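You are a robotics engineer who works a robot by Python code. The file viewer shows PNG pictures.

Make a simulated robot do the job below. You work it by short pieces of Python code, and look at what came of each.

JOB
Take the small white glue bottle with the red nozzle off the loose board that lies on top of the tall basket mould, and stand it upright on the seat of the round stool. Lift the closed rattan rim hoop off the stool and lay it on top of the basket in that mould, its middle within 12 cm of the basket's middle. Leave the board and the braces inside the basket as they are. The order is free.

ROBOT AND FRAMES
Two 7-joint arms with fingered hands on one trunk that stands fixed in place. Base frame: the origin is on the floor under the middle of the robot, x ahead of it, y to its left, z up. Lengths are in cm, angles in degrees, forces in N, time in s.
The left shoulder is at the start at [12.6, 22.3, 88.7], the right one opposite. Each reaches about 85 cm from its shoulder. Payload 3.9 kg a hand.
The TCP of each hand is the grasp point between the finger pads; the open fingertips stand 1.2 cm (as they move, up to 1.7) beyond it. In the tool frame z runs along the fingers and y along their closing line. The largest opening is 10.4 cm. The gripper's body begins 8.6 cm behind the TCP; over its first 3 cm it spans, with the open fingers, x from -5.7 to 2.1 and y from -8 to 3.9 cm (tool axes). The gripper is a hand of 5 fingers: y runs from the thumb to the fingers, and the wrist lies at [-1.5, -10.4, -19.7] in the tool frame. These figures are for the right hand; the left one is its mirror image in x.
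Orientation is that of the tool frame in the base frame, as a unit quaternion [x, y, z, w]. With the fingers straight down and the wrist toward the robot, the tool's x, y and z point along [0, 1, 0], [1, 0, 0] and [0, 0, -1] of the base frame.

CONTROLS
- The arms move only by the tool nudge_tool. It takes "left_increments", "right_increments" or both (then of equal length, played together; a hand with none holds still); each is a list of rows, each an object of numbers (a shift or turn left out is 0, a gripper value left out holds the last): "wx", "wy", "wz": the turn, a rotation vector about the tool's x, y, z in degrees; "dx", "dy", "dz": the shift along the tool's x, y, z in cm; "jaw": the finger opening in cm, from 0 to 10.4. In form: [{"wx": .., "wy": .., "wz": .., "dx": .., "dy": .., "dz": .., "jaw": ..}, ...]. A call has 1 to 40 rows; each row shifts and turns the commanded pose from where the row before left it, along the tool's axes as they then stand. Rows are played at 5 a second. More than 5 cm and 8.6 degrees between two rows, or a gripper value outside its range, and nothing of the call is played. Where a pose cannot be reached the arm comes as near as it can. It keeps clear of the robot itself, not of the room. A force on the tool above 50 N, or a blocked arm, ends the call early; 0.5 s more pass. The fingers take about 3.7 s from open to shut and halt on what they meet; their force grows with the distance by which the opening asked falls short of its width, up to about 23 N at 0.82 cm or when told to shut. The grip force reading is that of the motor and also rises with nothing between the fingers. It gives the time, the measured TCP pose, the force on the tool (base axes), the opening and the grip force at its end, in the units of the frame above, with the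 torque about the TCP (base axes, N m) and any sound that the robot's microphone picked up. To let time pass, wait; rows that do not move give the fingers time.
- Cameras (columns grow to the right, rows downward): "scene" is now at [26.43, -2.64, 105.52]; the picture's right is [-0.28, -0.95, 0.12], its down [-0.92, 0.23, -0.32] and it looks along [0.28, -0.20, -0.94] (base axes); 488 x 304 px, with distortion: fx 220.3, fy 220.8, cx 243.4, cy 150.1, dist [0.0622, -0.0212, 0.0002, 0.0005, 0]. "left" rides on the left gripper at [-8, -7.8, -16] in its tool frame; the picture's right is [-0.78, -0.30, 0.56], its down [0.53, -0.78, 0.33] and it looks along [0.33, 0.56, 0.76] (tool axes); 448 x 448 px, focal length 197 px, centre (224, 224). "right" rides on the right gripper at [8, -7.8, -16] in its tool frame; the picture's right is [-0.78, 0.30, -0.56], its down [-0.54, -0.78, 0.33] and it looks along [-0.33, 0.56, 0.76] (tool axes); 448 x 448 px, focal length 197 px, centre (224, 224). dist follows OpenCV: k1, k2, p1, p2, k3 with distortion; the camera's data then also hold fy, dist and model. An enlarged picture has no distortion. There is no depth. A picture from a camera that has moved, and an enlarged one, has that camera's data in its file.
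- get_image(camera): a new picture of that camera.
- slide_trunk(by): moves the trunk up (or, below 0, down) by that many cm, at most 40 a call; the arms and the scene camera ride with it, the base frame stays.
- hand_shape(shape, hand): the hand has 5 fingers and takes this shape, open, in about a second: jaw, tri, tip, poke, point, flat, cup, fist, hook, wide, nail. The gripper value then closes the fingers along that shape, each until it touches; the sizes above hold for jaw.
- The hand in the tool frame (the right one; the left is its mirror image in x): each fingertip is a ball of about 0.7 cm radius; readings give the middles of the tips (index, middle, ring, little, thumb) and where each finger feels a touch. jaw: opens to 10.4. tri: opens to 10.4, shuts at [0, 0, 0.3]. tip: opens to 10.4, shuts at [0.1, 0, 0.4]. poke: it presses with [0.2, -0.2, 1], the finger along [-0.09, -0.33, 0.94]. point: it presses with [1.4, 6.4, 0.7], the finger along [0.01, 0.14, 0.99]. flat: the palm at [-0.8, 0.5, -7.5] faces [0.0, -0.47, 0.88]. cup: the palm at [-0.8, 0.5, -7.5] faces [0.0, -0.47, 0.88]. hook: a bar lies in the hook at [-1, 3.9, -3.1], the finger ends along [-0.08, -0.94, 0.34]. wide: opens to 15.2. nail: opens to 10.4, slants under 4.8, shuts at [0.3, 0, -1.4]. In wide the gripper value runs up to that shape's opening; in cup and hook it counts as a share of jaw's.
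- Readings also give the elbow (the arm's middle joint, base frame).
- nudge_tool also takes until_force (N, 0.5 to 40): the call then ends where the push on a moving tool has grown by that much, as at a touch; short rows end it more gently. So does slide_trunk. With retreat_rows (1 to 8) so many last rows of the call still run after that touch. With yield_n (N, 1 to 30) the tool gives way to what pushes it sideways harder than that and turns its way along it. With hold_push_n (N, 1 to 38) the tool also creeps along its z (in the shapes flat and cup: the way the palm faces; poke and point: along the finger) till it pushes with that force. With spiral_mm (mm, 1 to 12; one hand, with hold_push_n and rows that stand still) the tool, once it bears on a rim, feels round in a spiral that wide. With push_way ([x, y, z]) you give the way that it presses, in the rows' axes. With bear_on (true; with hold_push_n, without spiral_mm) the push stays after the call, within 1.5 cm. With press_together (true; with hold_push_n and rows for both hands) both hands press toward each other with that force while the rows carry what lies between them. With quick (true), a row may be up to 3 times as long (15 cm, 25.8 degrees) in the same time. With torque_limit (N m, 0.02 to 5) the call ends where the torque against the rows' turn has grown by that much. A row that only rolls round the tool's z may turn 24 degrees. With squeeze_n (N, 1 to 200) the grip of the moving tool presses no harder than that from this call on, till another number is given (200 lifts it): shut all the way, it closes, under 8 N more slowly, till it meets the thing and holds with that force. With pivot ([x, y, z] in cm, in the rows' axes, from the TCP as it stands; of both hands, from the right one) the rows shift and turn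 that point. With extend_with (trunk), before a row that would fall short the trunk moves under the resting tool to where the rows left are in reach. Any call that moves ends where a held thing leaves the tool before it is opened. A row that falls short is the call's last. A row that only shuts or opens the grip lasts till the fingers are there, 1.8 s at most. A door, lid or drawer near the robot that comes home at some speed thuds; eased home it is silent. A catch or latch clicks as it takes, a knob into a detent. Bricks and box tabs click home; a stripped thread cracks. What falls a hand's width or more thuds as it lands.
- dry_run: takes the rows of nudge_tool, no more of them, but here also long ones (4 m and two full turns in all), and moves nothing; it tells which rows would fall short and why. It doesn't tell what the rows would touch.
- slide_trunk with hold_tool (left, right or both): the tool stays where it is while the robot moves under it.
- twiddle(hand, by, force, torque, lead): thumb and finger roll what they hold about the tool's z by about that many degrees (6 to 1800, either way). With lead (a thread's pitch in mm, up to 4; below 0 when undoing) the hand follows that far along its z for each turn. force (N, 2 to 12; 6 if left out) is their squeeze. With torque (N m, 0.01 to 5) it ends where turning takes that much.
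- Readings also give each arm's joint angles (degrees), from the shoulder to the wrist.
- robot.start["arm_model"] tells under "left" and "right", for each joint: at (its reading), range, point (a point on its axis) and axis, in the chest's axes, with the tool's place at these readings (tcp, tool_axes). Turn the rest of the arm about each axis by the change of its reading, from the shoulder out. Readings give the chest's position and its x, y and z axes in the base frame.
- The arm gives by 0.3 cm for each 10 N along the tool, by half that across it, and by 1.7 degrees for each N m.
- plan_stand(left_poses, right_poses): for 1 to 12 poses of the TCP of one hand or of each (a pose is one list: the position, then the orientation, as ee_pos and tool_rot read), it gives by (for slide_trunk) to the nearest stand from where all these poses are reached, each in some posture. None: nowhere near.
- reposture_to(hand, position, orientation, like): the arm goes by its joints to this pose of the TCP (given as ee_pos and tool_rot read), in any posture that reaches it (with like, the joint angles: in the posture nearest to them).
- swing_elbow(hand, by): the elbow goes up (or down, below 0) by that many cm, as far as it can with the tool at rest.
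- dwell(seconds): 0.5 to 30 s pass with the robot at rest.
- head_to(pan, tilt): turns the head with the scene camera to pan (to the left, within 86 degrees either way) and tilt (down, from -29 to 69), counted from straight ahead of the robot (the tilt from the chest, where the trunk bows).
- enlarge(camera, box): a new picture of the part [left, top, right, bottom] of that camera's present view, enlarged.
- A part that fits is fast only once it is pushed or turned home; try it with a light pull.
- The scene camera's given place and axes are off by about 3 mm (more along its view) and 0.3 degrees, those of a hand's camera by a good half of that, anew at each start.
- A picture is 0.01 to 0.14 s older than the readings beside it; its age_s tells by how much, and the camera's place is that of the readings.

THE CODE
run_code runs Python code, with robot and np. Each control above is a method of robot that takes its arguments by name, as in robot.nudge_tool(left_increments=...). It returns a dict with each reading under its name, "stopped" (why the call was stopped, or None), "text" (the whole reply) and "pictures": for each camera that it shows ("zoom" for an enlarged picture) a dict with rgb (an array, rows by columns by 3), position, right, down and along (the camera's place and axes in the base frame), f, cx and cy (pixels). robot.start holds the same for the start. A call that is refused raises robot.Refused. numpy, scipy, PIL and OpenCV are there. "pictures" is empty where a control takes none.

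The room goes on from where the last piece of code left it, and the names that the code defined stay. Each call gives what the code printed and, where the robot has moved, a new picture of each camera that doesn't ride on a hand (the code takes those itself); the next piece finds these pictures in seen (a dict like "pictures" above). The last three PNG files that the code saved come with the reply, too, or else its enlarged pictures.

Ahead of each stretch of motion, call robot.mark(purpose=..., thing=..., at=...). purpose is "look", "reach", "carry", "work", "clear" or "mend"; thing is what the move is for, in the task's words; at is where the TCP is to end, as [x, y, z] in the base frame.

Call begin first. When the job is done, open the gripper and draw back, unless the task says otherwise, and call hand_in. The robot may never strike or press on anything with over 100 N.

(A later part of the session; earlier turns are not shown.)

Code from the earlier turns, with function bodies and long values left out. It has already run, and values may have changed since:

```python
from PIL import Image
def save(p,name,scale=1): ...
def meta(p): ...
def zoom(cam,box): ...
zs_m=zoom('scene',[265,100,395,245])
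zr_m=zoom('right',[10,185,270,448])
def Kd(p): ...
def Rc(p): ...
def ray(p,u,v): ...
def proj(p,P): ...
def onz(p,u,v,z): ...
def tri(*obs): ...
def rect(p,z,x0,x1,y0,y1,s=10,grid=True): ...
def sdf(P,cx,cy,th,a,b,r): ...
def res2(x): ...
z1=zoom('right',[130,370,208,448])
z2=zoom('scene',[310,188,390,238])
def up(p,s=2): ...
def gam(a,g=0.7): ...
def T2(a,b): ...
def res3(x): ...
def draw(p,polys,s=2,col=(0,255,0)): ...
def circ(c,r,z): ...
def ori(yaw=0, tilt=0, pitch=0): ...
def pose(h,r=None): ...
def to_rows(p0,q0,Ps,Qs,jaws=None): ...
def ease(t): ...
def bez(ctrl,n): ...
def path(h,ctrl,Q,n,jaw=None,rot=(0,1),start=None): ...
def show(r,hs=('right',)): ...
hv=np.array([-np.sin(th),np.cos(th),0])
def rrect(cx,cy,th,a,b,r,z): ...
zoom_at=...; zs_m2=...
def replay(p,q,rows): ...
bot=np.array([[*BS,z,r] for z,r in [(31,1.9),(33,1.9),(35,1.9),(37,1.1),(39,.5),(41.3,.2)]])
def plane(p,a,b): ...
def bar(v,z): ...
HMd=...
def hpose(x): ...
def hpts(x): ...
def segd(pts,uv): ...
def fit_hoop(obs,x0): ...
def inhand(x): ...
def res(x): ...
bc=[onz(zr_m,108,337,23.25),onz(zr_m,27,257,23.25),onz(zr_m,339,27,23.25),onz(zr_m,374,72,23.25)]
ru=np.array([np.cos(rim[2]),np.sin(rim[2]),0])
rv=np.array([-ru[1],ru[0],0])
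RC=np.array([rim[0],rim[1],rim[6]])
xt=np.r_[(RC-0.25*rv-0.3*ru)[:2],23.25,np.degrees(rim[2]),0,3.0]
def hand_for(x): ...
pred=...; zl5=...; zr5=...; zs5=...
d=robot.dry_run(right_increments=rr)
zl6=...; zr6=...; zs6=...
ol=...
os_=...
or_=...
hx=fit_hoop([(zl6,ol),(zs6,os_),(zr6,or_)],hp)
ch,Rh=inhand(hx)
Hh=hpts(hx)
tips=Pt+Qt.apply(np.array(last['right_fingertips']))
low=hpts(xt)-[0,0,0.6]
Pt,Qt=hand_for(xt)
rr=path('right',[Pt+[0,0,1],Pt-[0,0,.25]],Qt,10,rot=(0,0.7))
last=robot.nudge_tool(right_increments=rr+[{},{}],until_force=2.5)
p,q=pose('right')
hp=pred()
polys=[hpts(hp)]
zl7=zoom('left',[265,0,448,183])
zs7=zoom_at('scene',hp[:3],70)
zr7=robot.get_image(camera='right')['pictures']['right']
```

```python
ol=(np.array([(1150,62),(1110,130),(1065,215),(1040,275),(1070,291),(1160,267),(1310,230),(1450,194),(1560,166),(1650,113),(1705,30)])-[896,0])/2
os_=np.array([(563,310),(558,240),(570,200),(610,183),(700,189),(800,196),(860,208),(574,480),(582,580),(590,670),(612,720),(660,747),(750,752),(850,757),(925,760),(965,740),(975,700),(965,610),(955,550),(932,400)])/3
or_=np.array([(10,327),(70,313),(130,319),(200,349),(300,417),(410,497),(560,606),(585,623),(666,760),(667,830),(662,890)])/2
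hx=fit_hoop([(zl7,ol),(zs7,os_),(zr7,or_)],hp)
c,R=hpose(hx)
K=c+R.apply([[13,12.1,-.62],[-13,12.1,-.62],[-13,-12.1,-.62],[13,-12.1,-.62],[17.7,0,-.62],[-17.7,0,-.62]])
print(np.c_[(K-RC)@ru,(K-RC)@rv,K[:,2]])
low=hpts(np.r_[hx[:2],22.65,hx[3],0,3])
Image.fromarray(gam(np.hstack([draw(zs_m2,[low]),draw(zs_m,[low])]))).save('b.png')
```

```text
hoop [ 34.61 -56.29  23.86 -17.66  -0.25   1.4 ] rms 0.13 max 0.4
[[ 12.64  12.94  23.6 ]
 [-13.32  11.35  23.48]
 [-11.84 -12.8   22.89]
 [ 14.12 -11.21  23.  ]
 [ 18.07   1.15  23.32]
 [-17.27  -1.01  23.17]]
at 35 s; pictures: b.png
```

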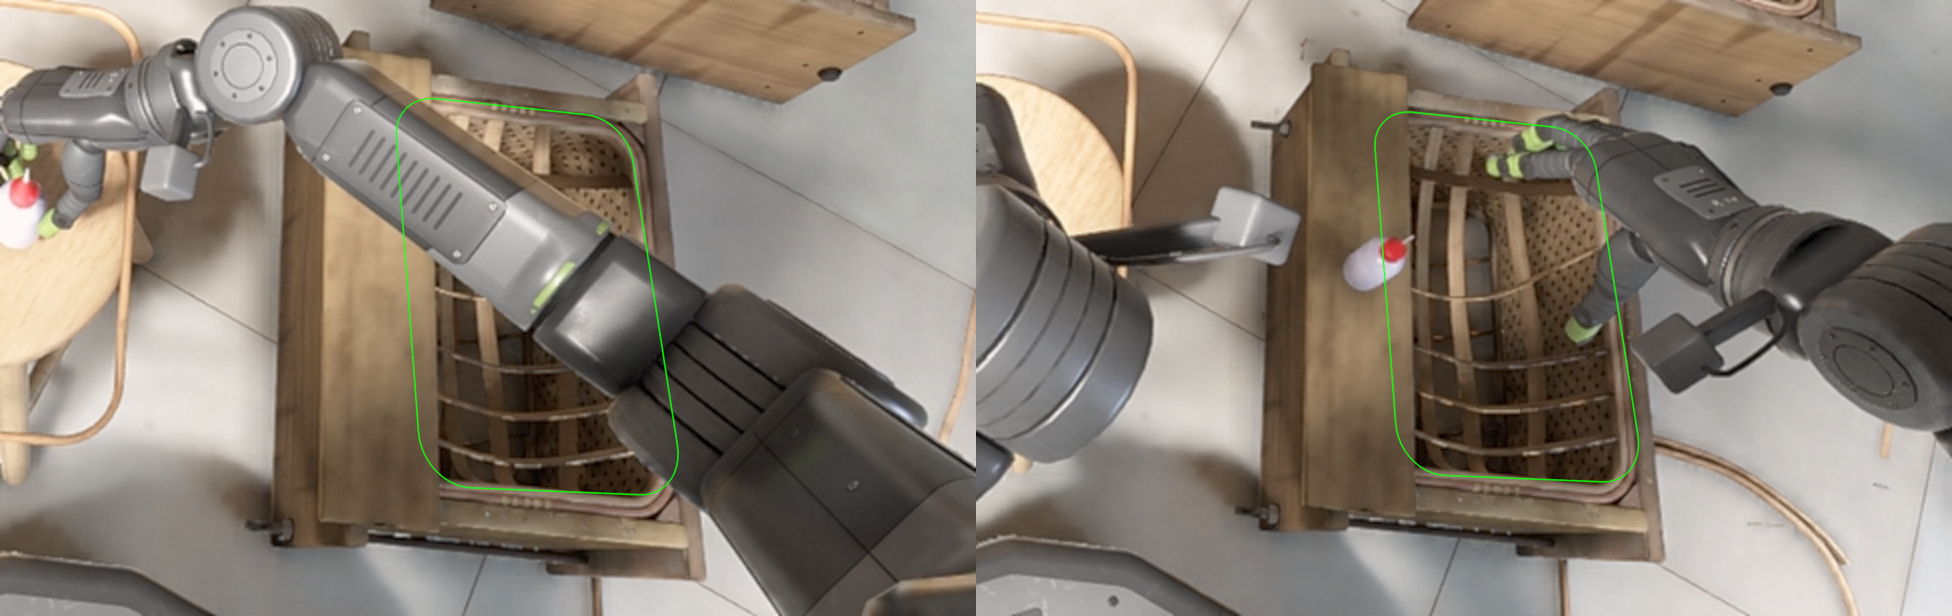

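```python
p,q=pose('right')
end=np.array([35,-43,46.])
up_=path('right',[p+[0,0,12],end],ori(35),13,rot=(0.15,1))
for i,r in enumerate(up_):
    if i>=4: r['jaw']=8.0
rr=[{'jaw':2.6}]+up_
d=robot.dry_run(right_increments=rr);print(d['text'],max(np.linalg.norm([r['wx'],r['wy'],r['wz']]) for r in up_))
if 'every row' in d['text']:
    robot.mark(purpose='clear',thing='rattan rim hoop',at=end.tolist())
    last=robot.nudge_tool(right_increments=rr); print(last['text'])
zl8=zoom('left',[225,0,448,223]); zs8=zoom('scene',[165,100,395,245]); zr8=robot.get_image(camera='right')['pictures']['right']
polys=[np.array(bc+bc[:1])]
Image.fromarray(gam(np.hstack([draw(zr8,polys),draw(zl8,polys)]))).save('a.png'); Image.fromarray(gam(up(zs8,3))).save('b.png')
```

```text
every row is in reach
right fingertips at the last pose, as now bent (base frame): [[35.7, -42.5, 45.7], [36.5, -43.8, 45.7], [37.3, -45.1, 45.9], [38.2, -46.4, 47.2], [34.6, -43.8, 46.0]] 6.257845918775432
time: 39.2
left_ee_pos: [41.77, 28.21, 57.08]
left_tool_rot: [0.953, 0.303, 0.0, 0.0]
left_force: [0.0, -0.1, 0.1]
left_torque: [0.04, 0.0, 0.0]
left_finger_gap: 10.34
left_grasp_force: 0.0
left_shape: jaw
left_fingertips: [[-0.57, 5.86, 0.27], [1.13, 5.89, 0.38], [2.74, 6.02, 0.0], [4.34, 5.69, -1.9], [0.01, -5.92, 0.16]]
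left_joint angles: [4.3, 80.7, -0.5, 128.5, 83.5, -44.5, -22.8]
left_elbow: [12.73, 54.82, 82.9]
right_ee_pos: [35.04, -43.28, 46.0]
right_tool_rot: [0.464, 0.886, 0.002, -0.004]
right_force: [-0.5, 0.1, 0.1]
right_torque: [0.01, 0.02, -0.02]
right_finger_gap: 8.15
right_grasp_force: 0.0
right_shape: jaw
right_fingertips: [[0.61, 4.76, 0.41], [-1.07, 4.68, 0.4], [-2.67, 4.7, -0.04], [-4.28, 4.8, -1.5], [0.0, -4.81, 0.28]]
right_joint angles: [-66.7, 76.7, 43.2, 110.2, 118.9, -16.0, -64.0]
right_elbow: [6.34, -54.44, 87.52]
right joints allow a turn about the tool's z of: [0.0, -310.0]
trunk travel left (down, up): [-4.4, 34.7]
chest position: [9.02, 0.03, 90.27]
chest axes: [[0.9107, 0.0002, -0.4131], [0.0, 1.0, 0.0004], [0.4131, -0.0003, 0.9107]]
head pan, tilt: [-17.7, 47.7]
at 39 s; pictures: scene, a.png, b.png
```

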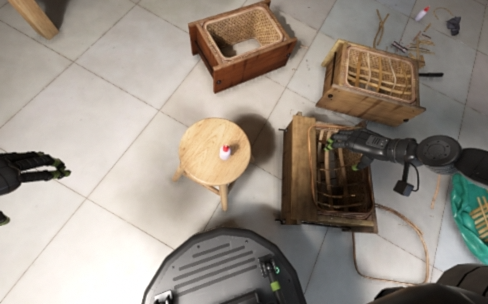

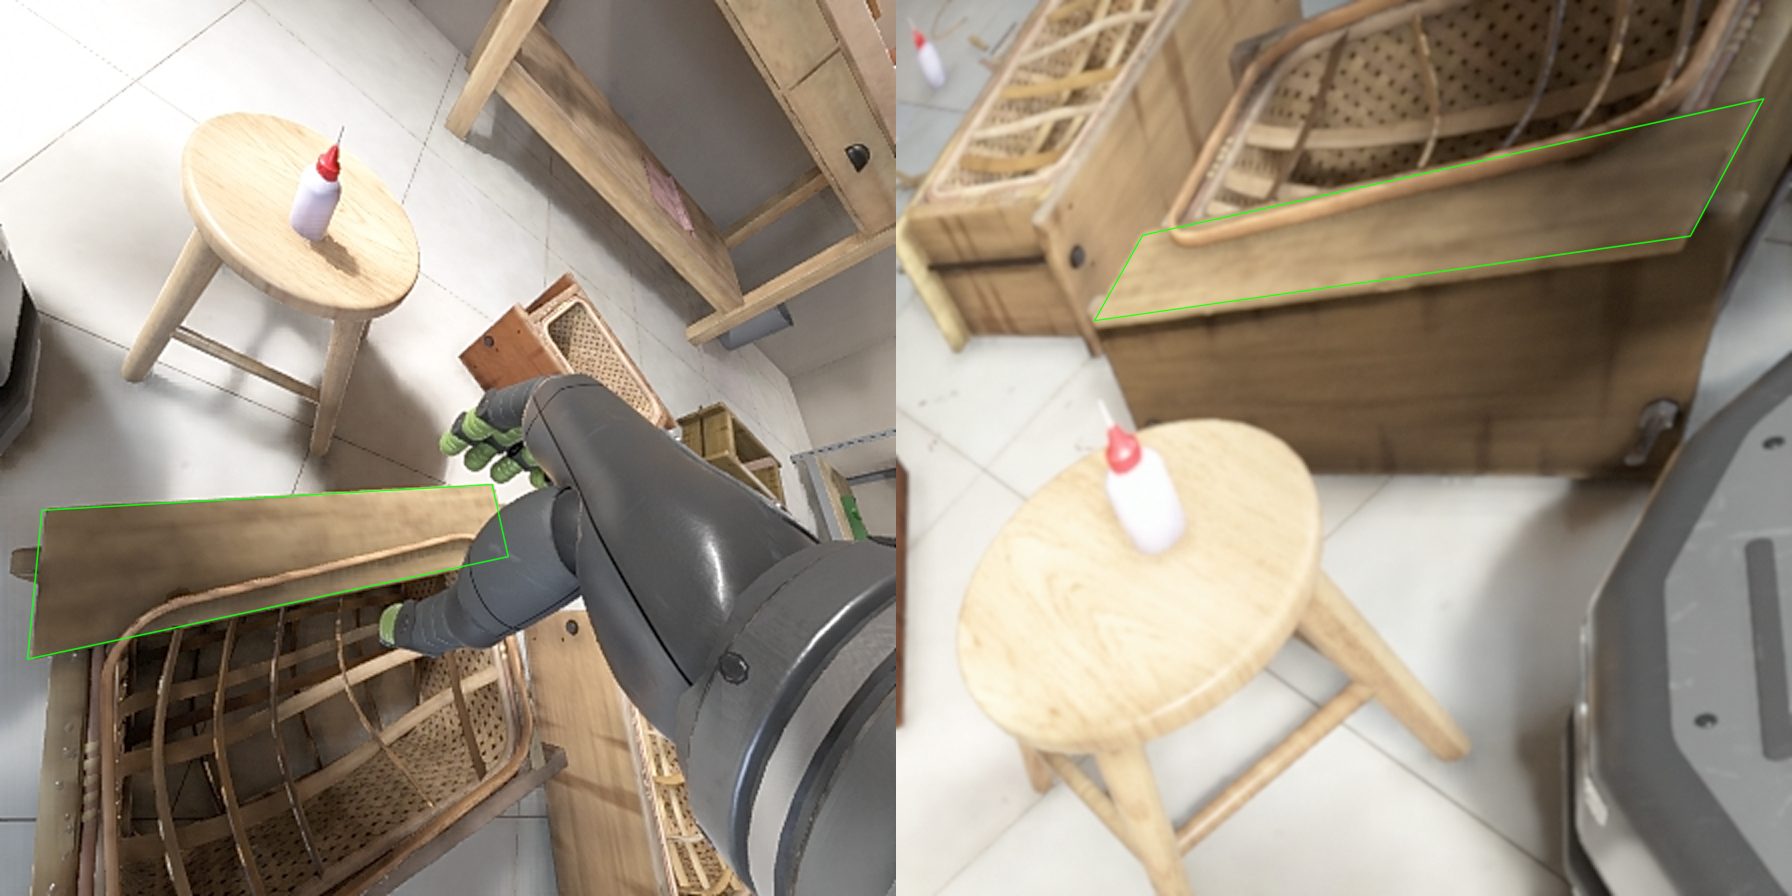

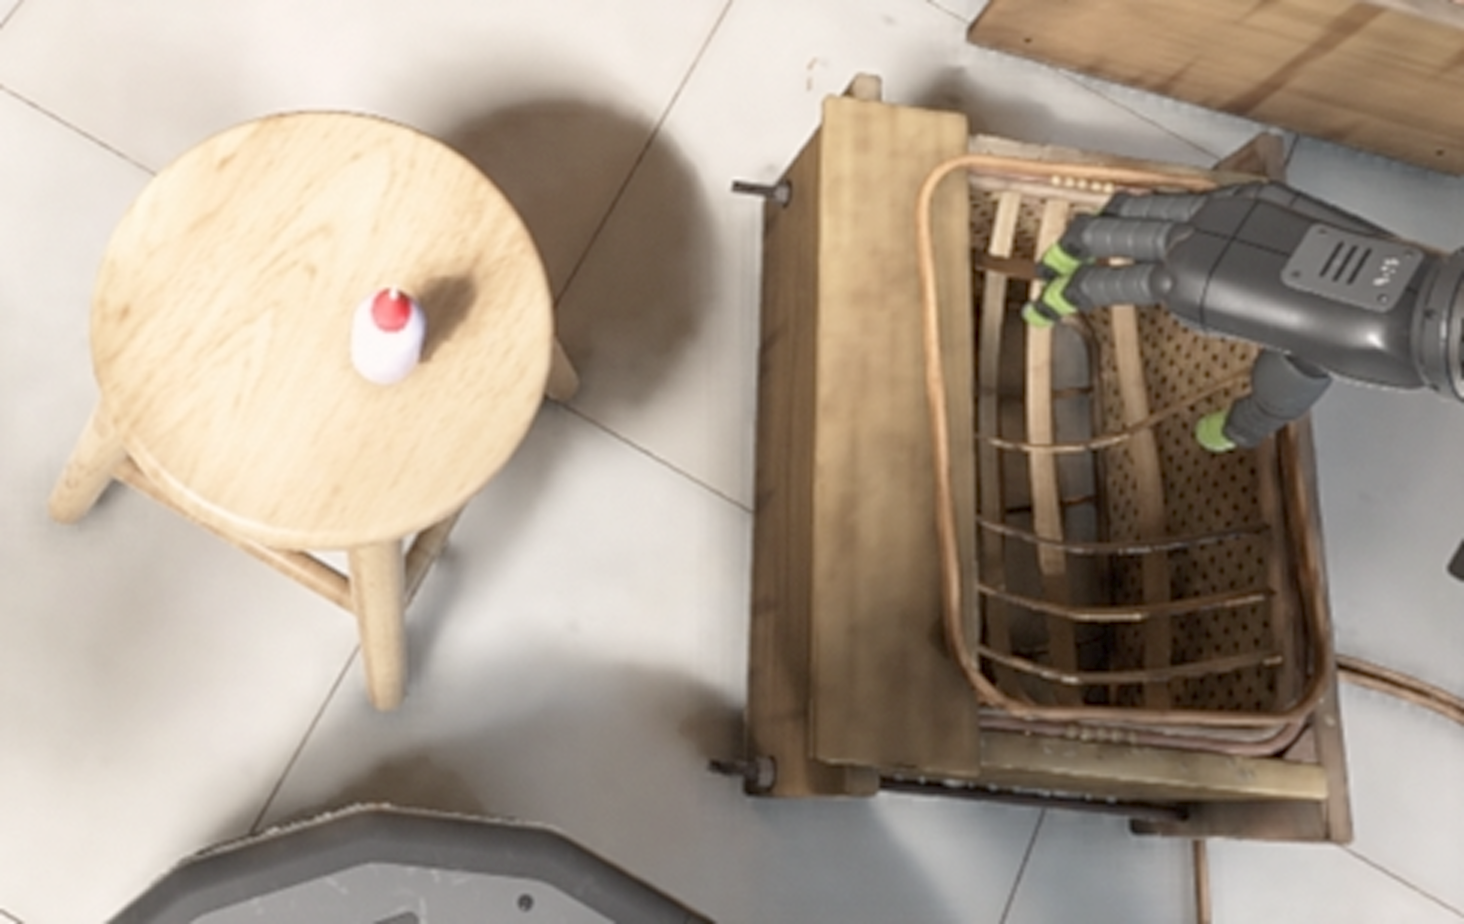

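```python
ol=(np.array([(1350,10),(1280,42),(1240,95),(1205,165),(1175,222),(1195,239),(1300,212),(1450,173),(1590,141),(1680,88),(1722,15)])-[896,0])/2
os_=np.array([(931,320),(925,220),(935,178),(975,161),(1080,170),(1200,182),(941,460),(950,560),(957,640),(985,690),(1030,711),(1150,716),(1270,720),(1310,700),(1324,655),(1308,550),(1290,440)])/3
or_=np.array([(111,850),(112,720),(120,650),(160,612),(250,586),(350,563),(450,539),(512,660),(524,720),(505,775),(440,825),(385,868)])/2
hx=fit_hoop([(zl8,ol),(zs8,os_),(zr8,or_)],hx)
print('distance to basket middle',np.linalg.norm(hx[:2]-(RC+1.0*rv)[:2]))
print('bottle tip',tri((zr8,343/2,128/2),(zl8,(1100-896)/2,402/2),(zs8,394/3,290/3)))
save(zoom('right',[10,190,268,448]),'a.png',2)
```

```text
hoop [ 34.66 -56.33  23.63 -17.9    0.12   2.5 ] rms 0.15 max 0.45
distance to basket middle 1.068082784897392
bottle tip (array([ 48.56, -11.78,  40.95]), [0.09, 0.11, 0.16])
at 39 s; pictures: a.png
```

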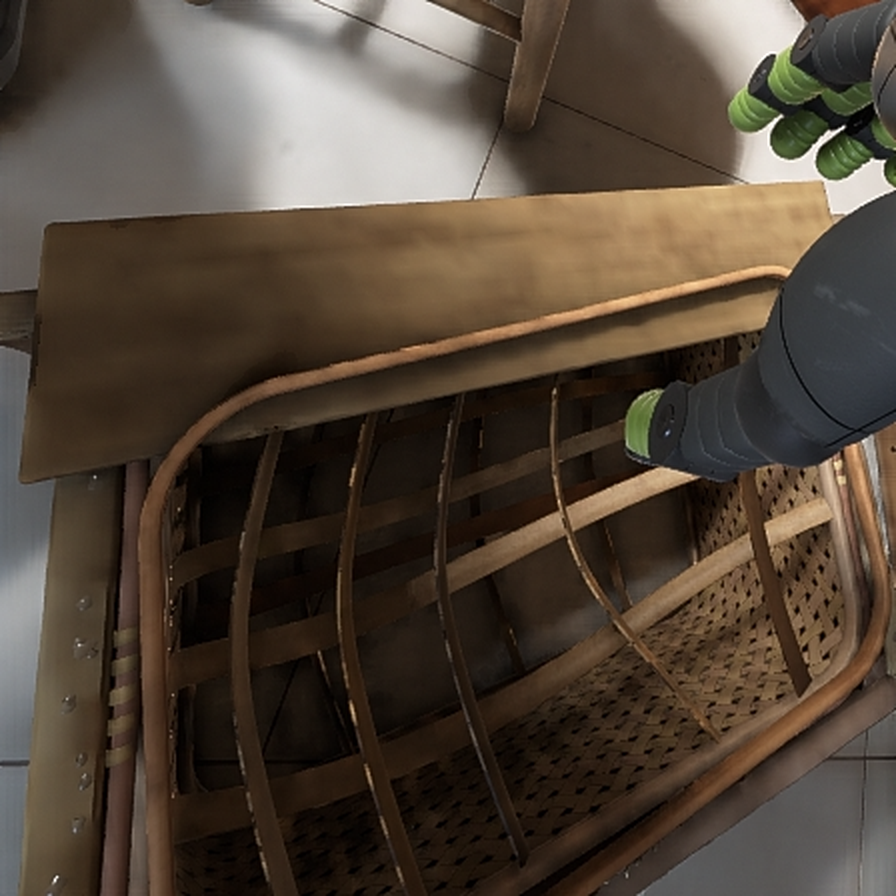

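Request:
hand_in()

```text
Handed in.
```

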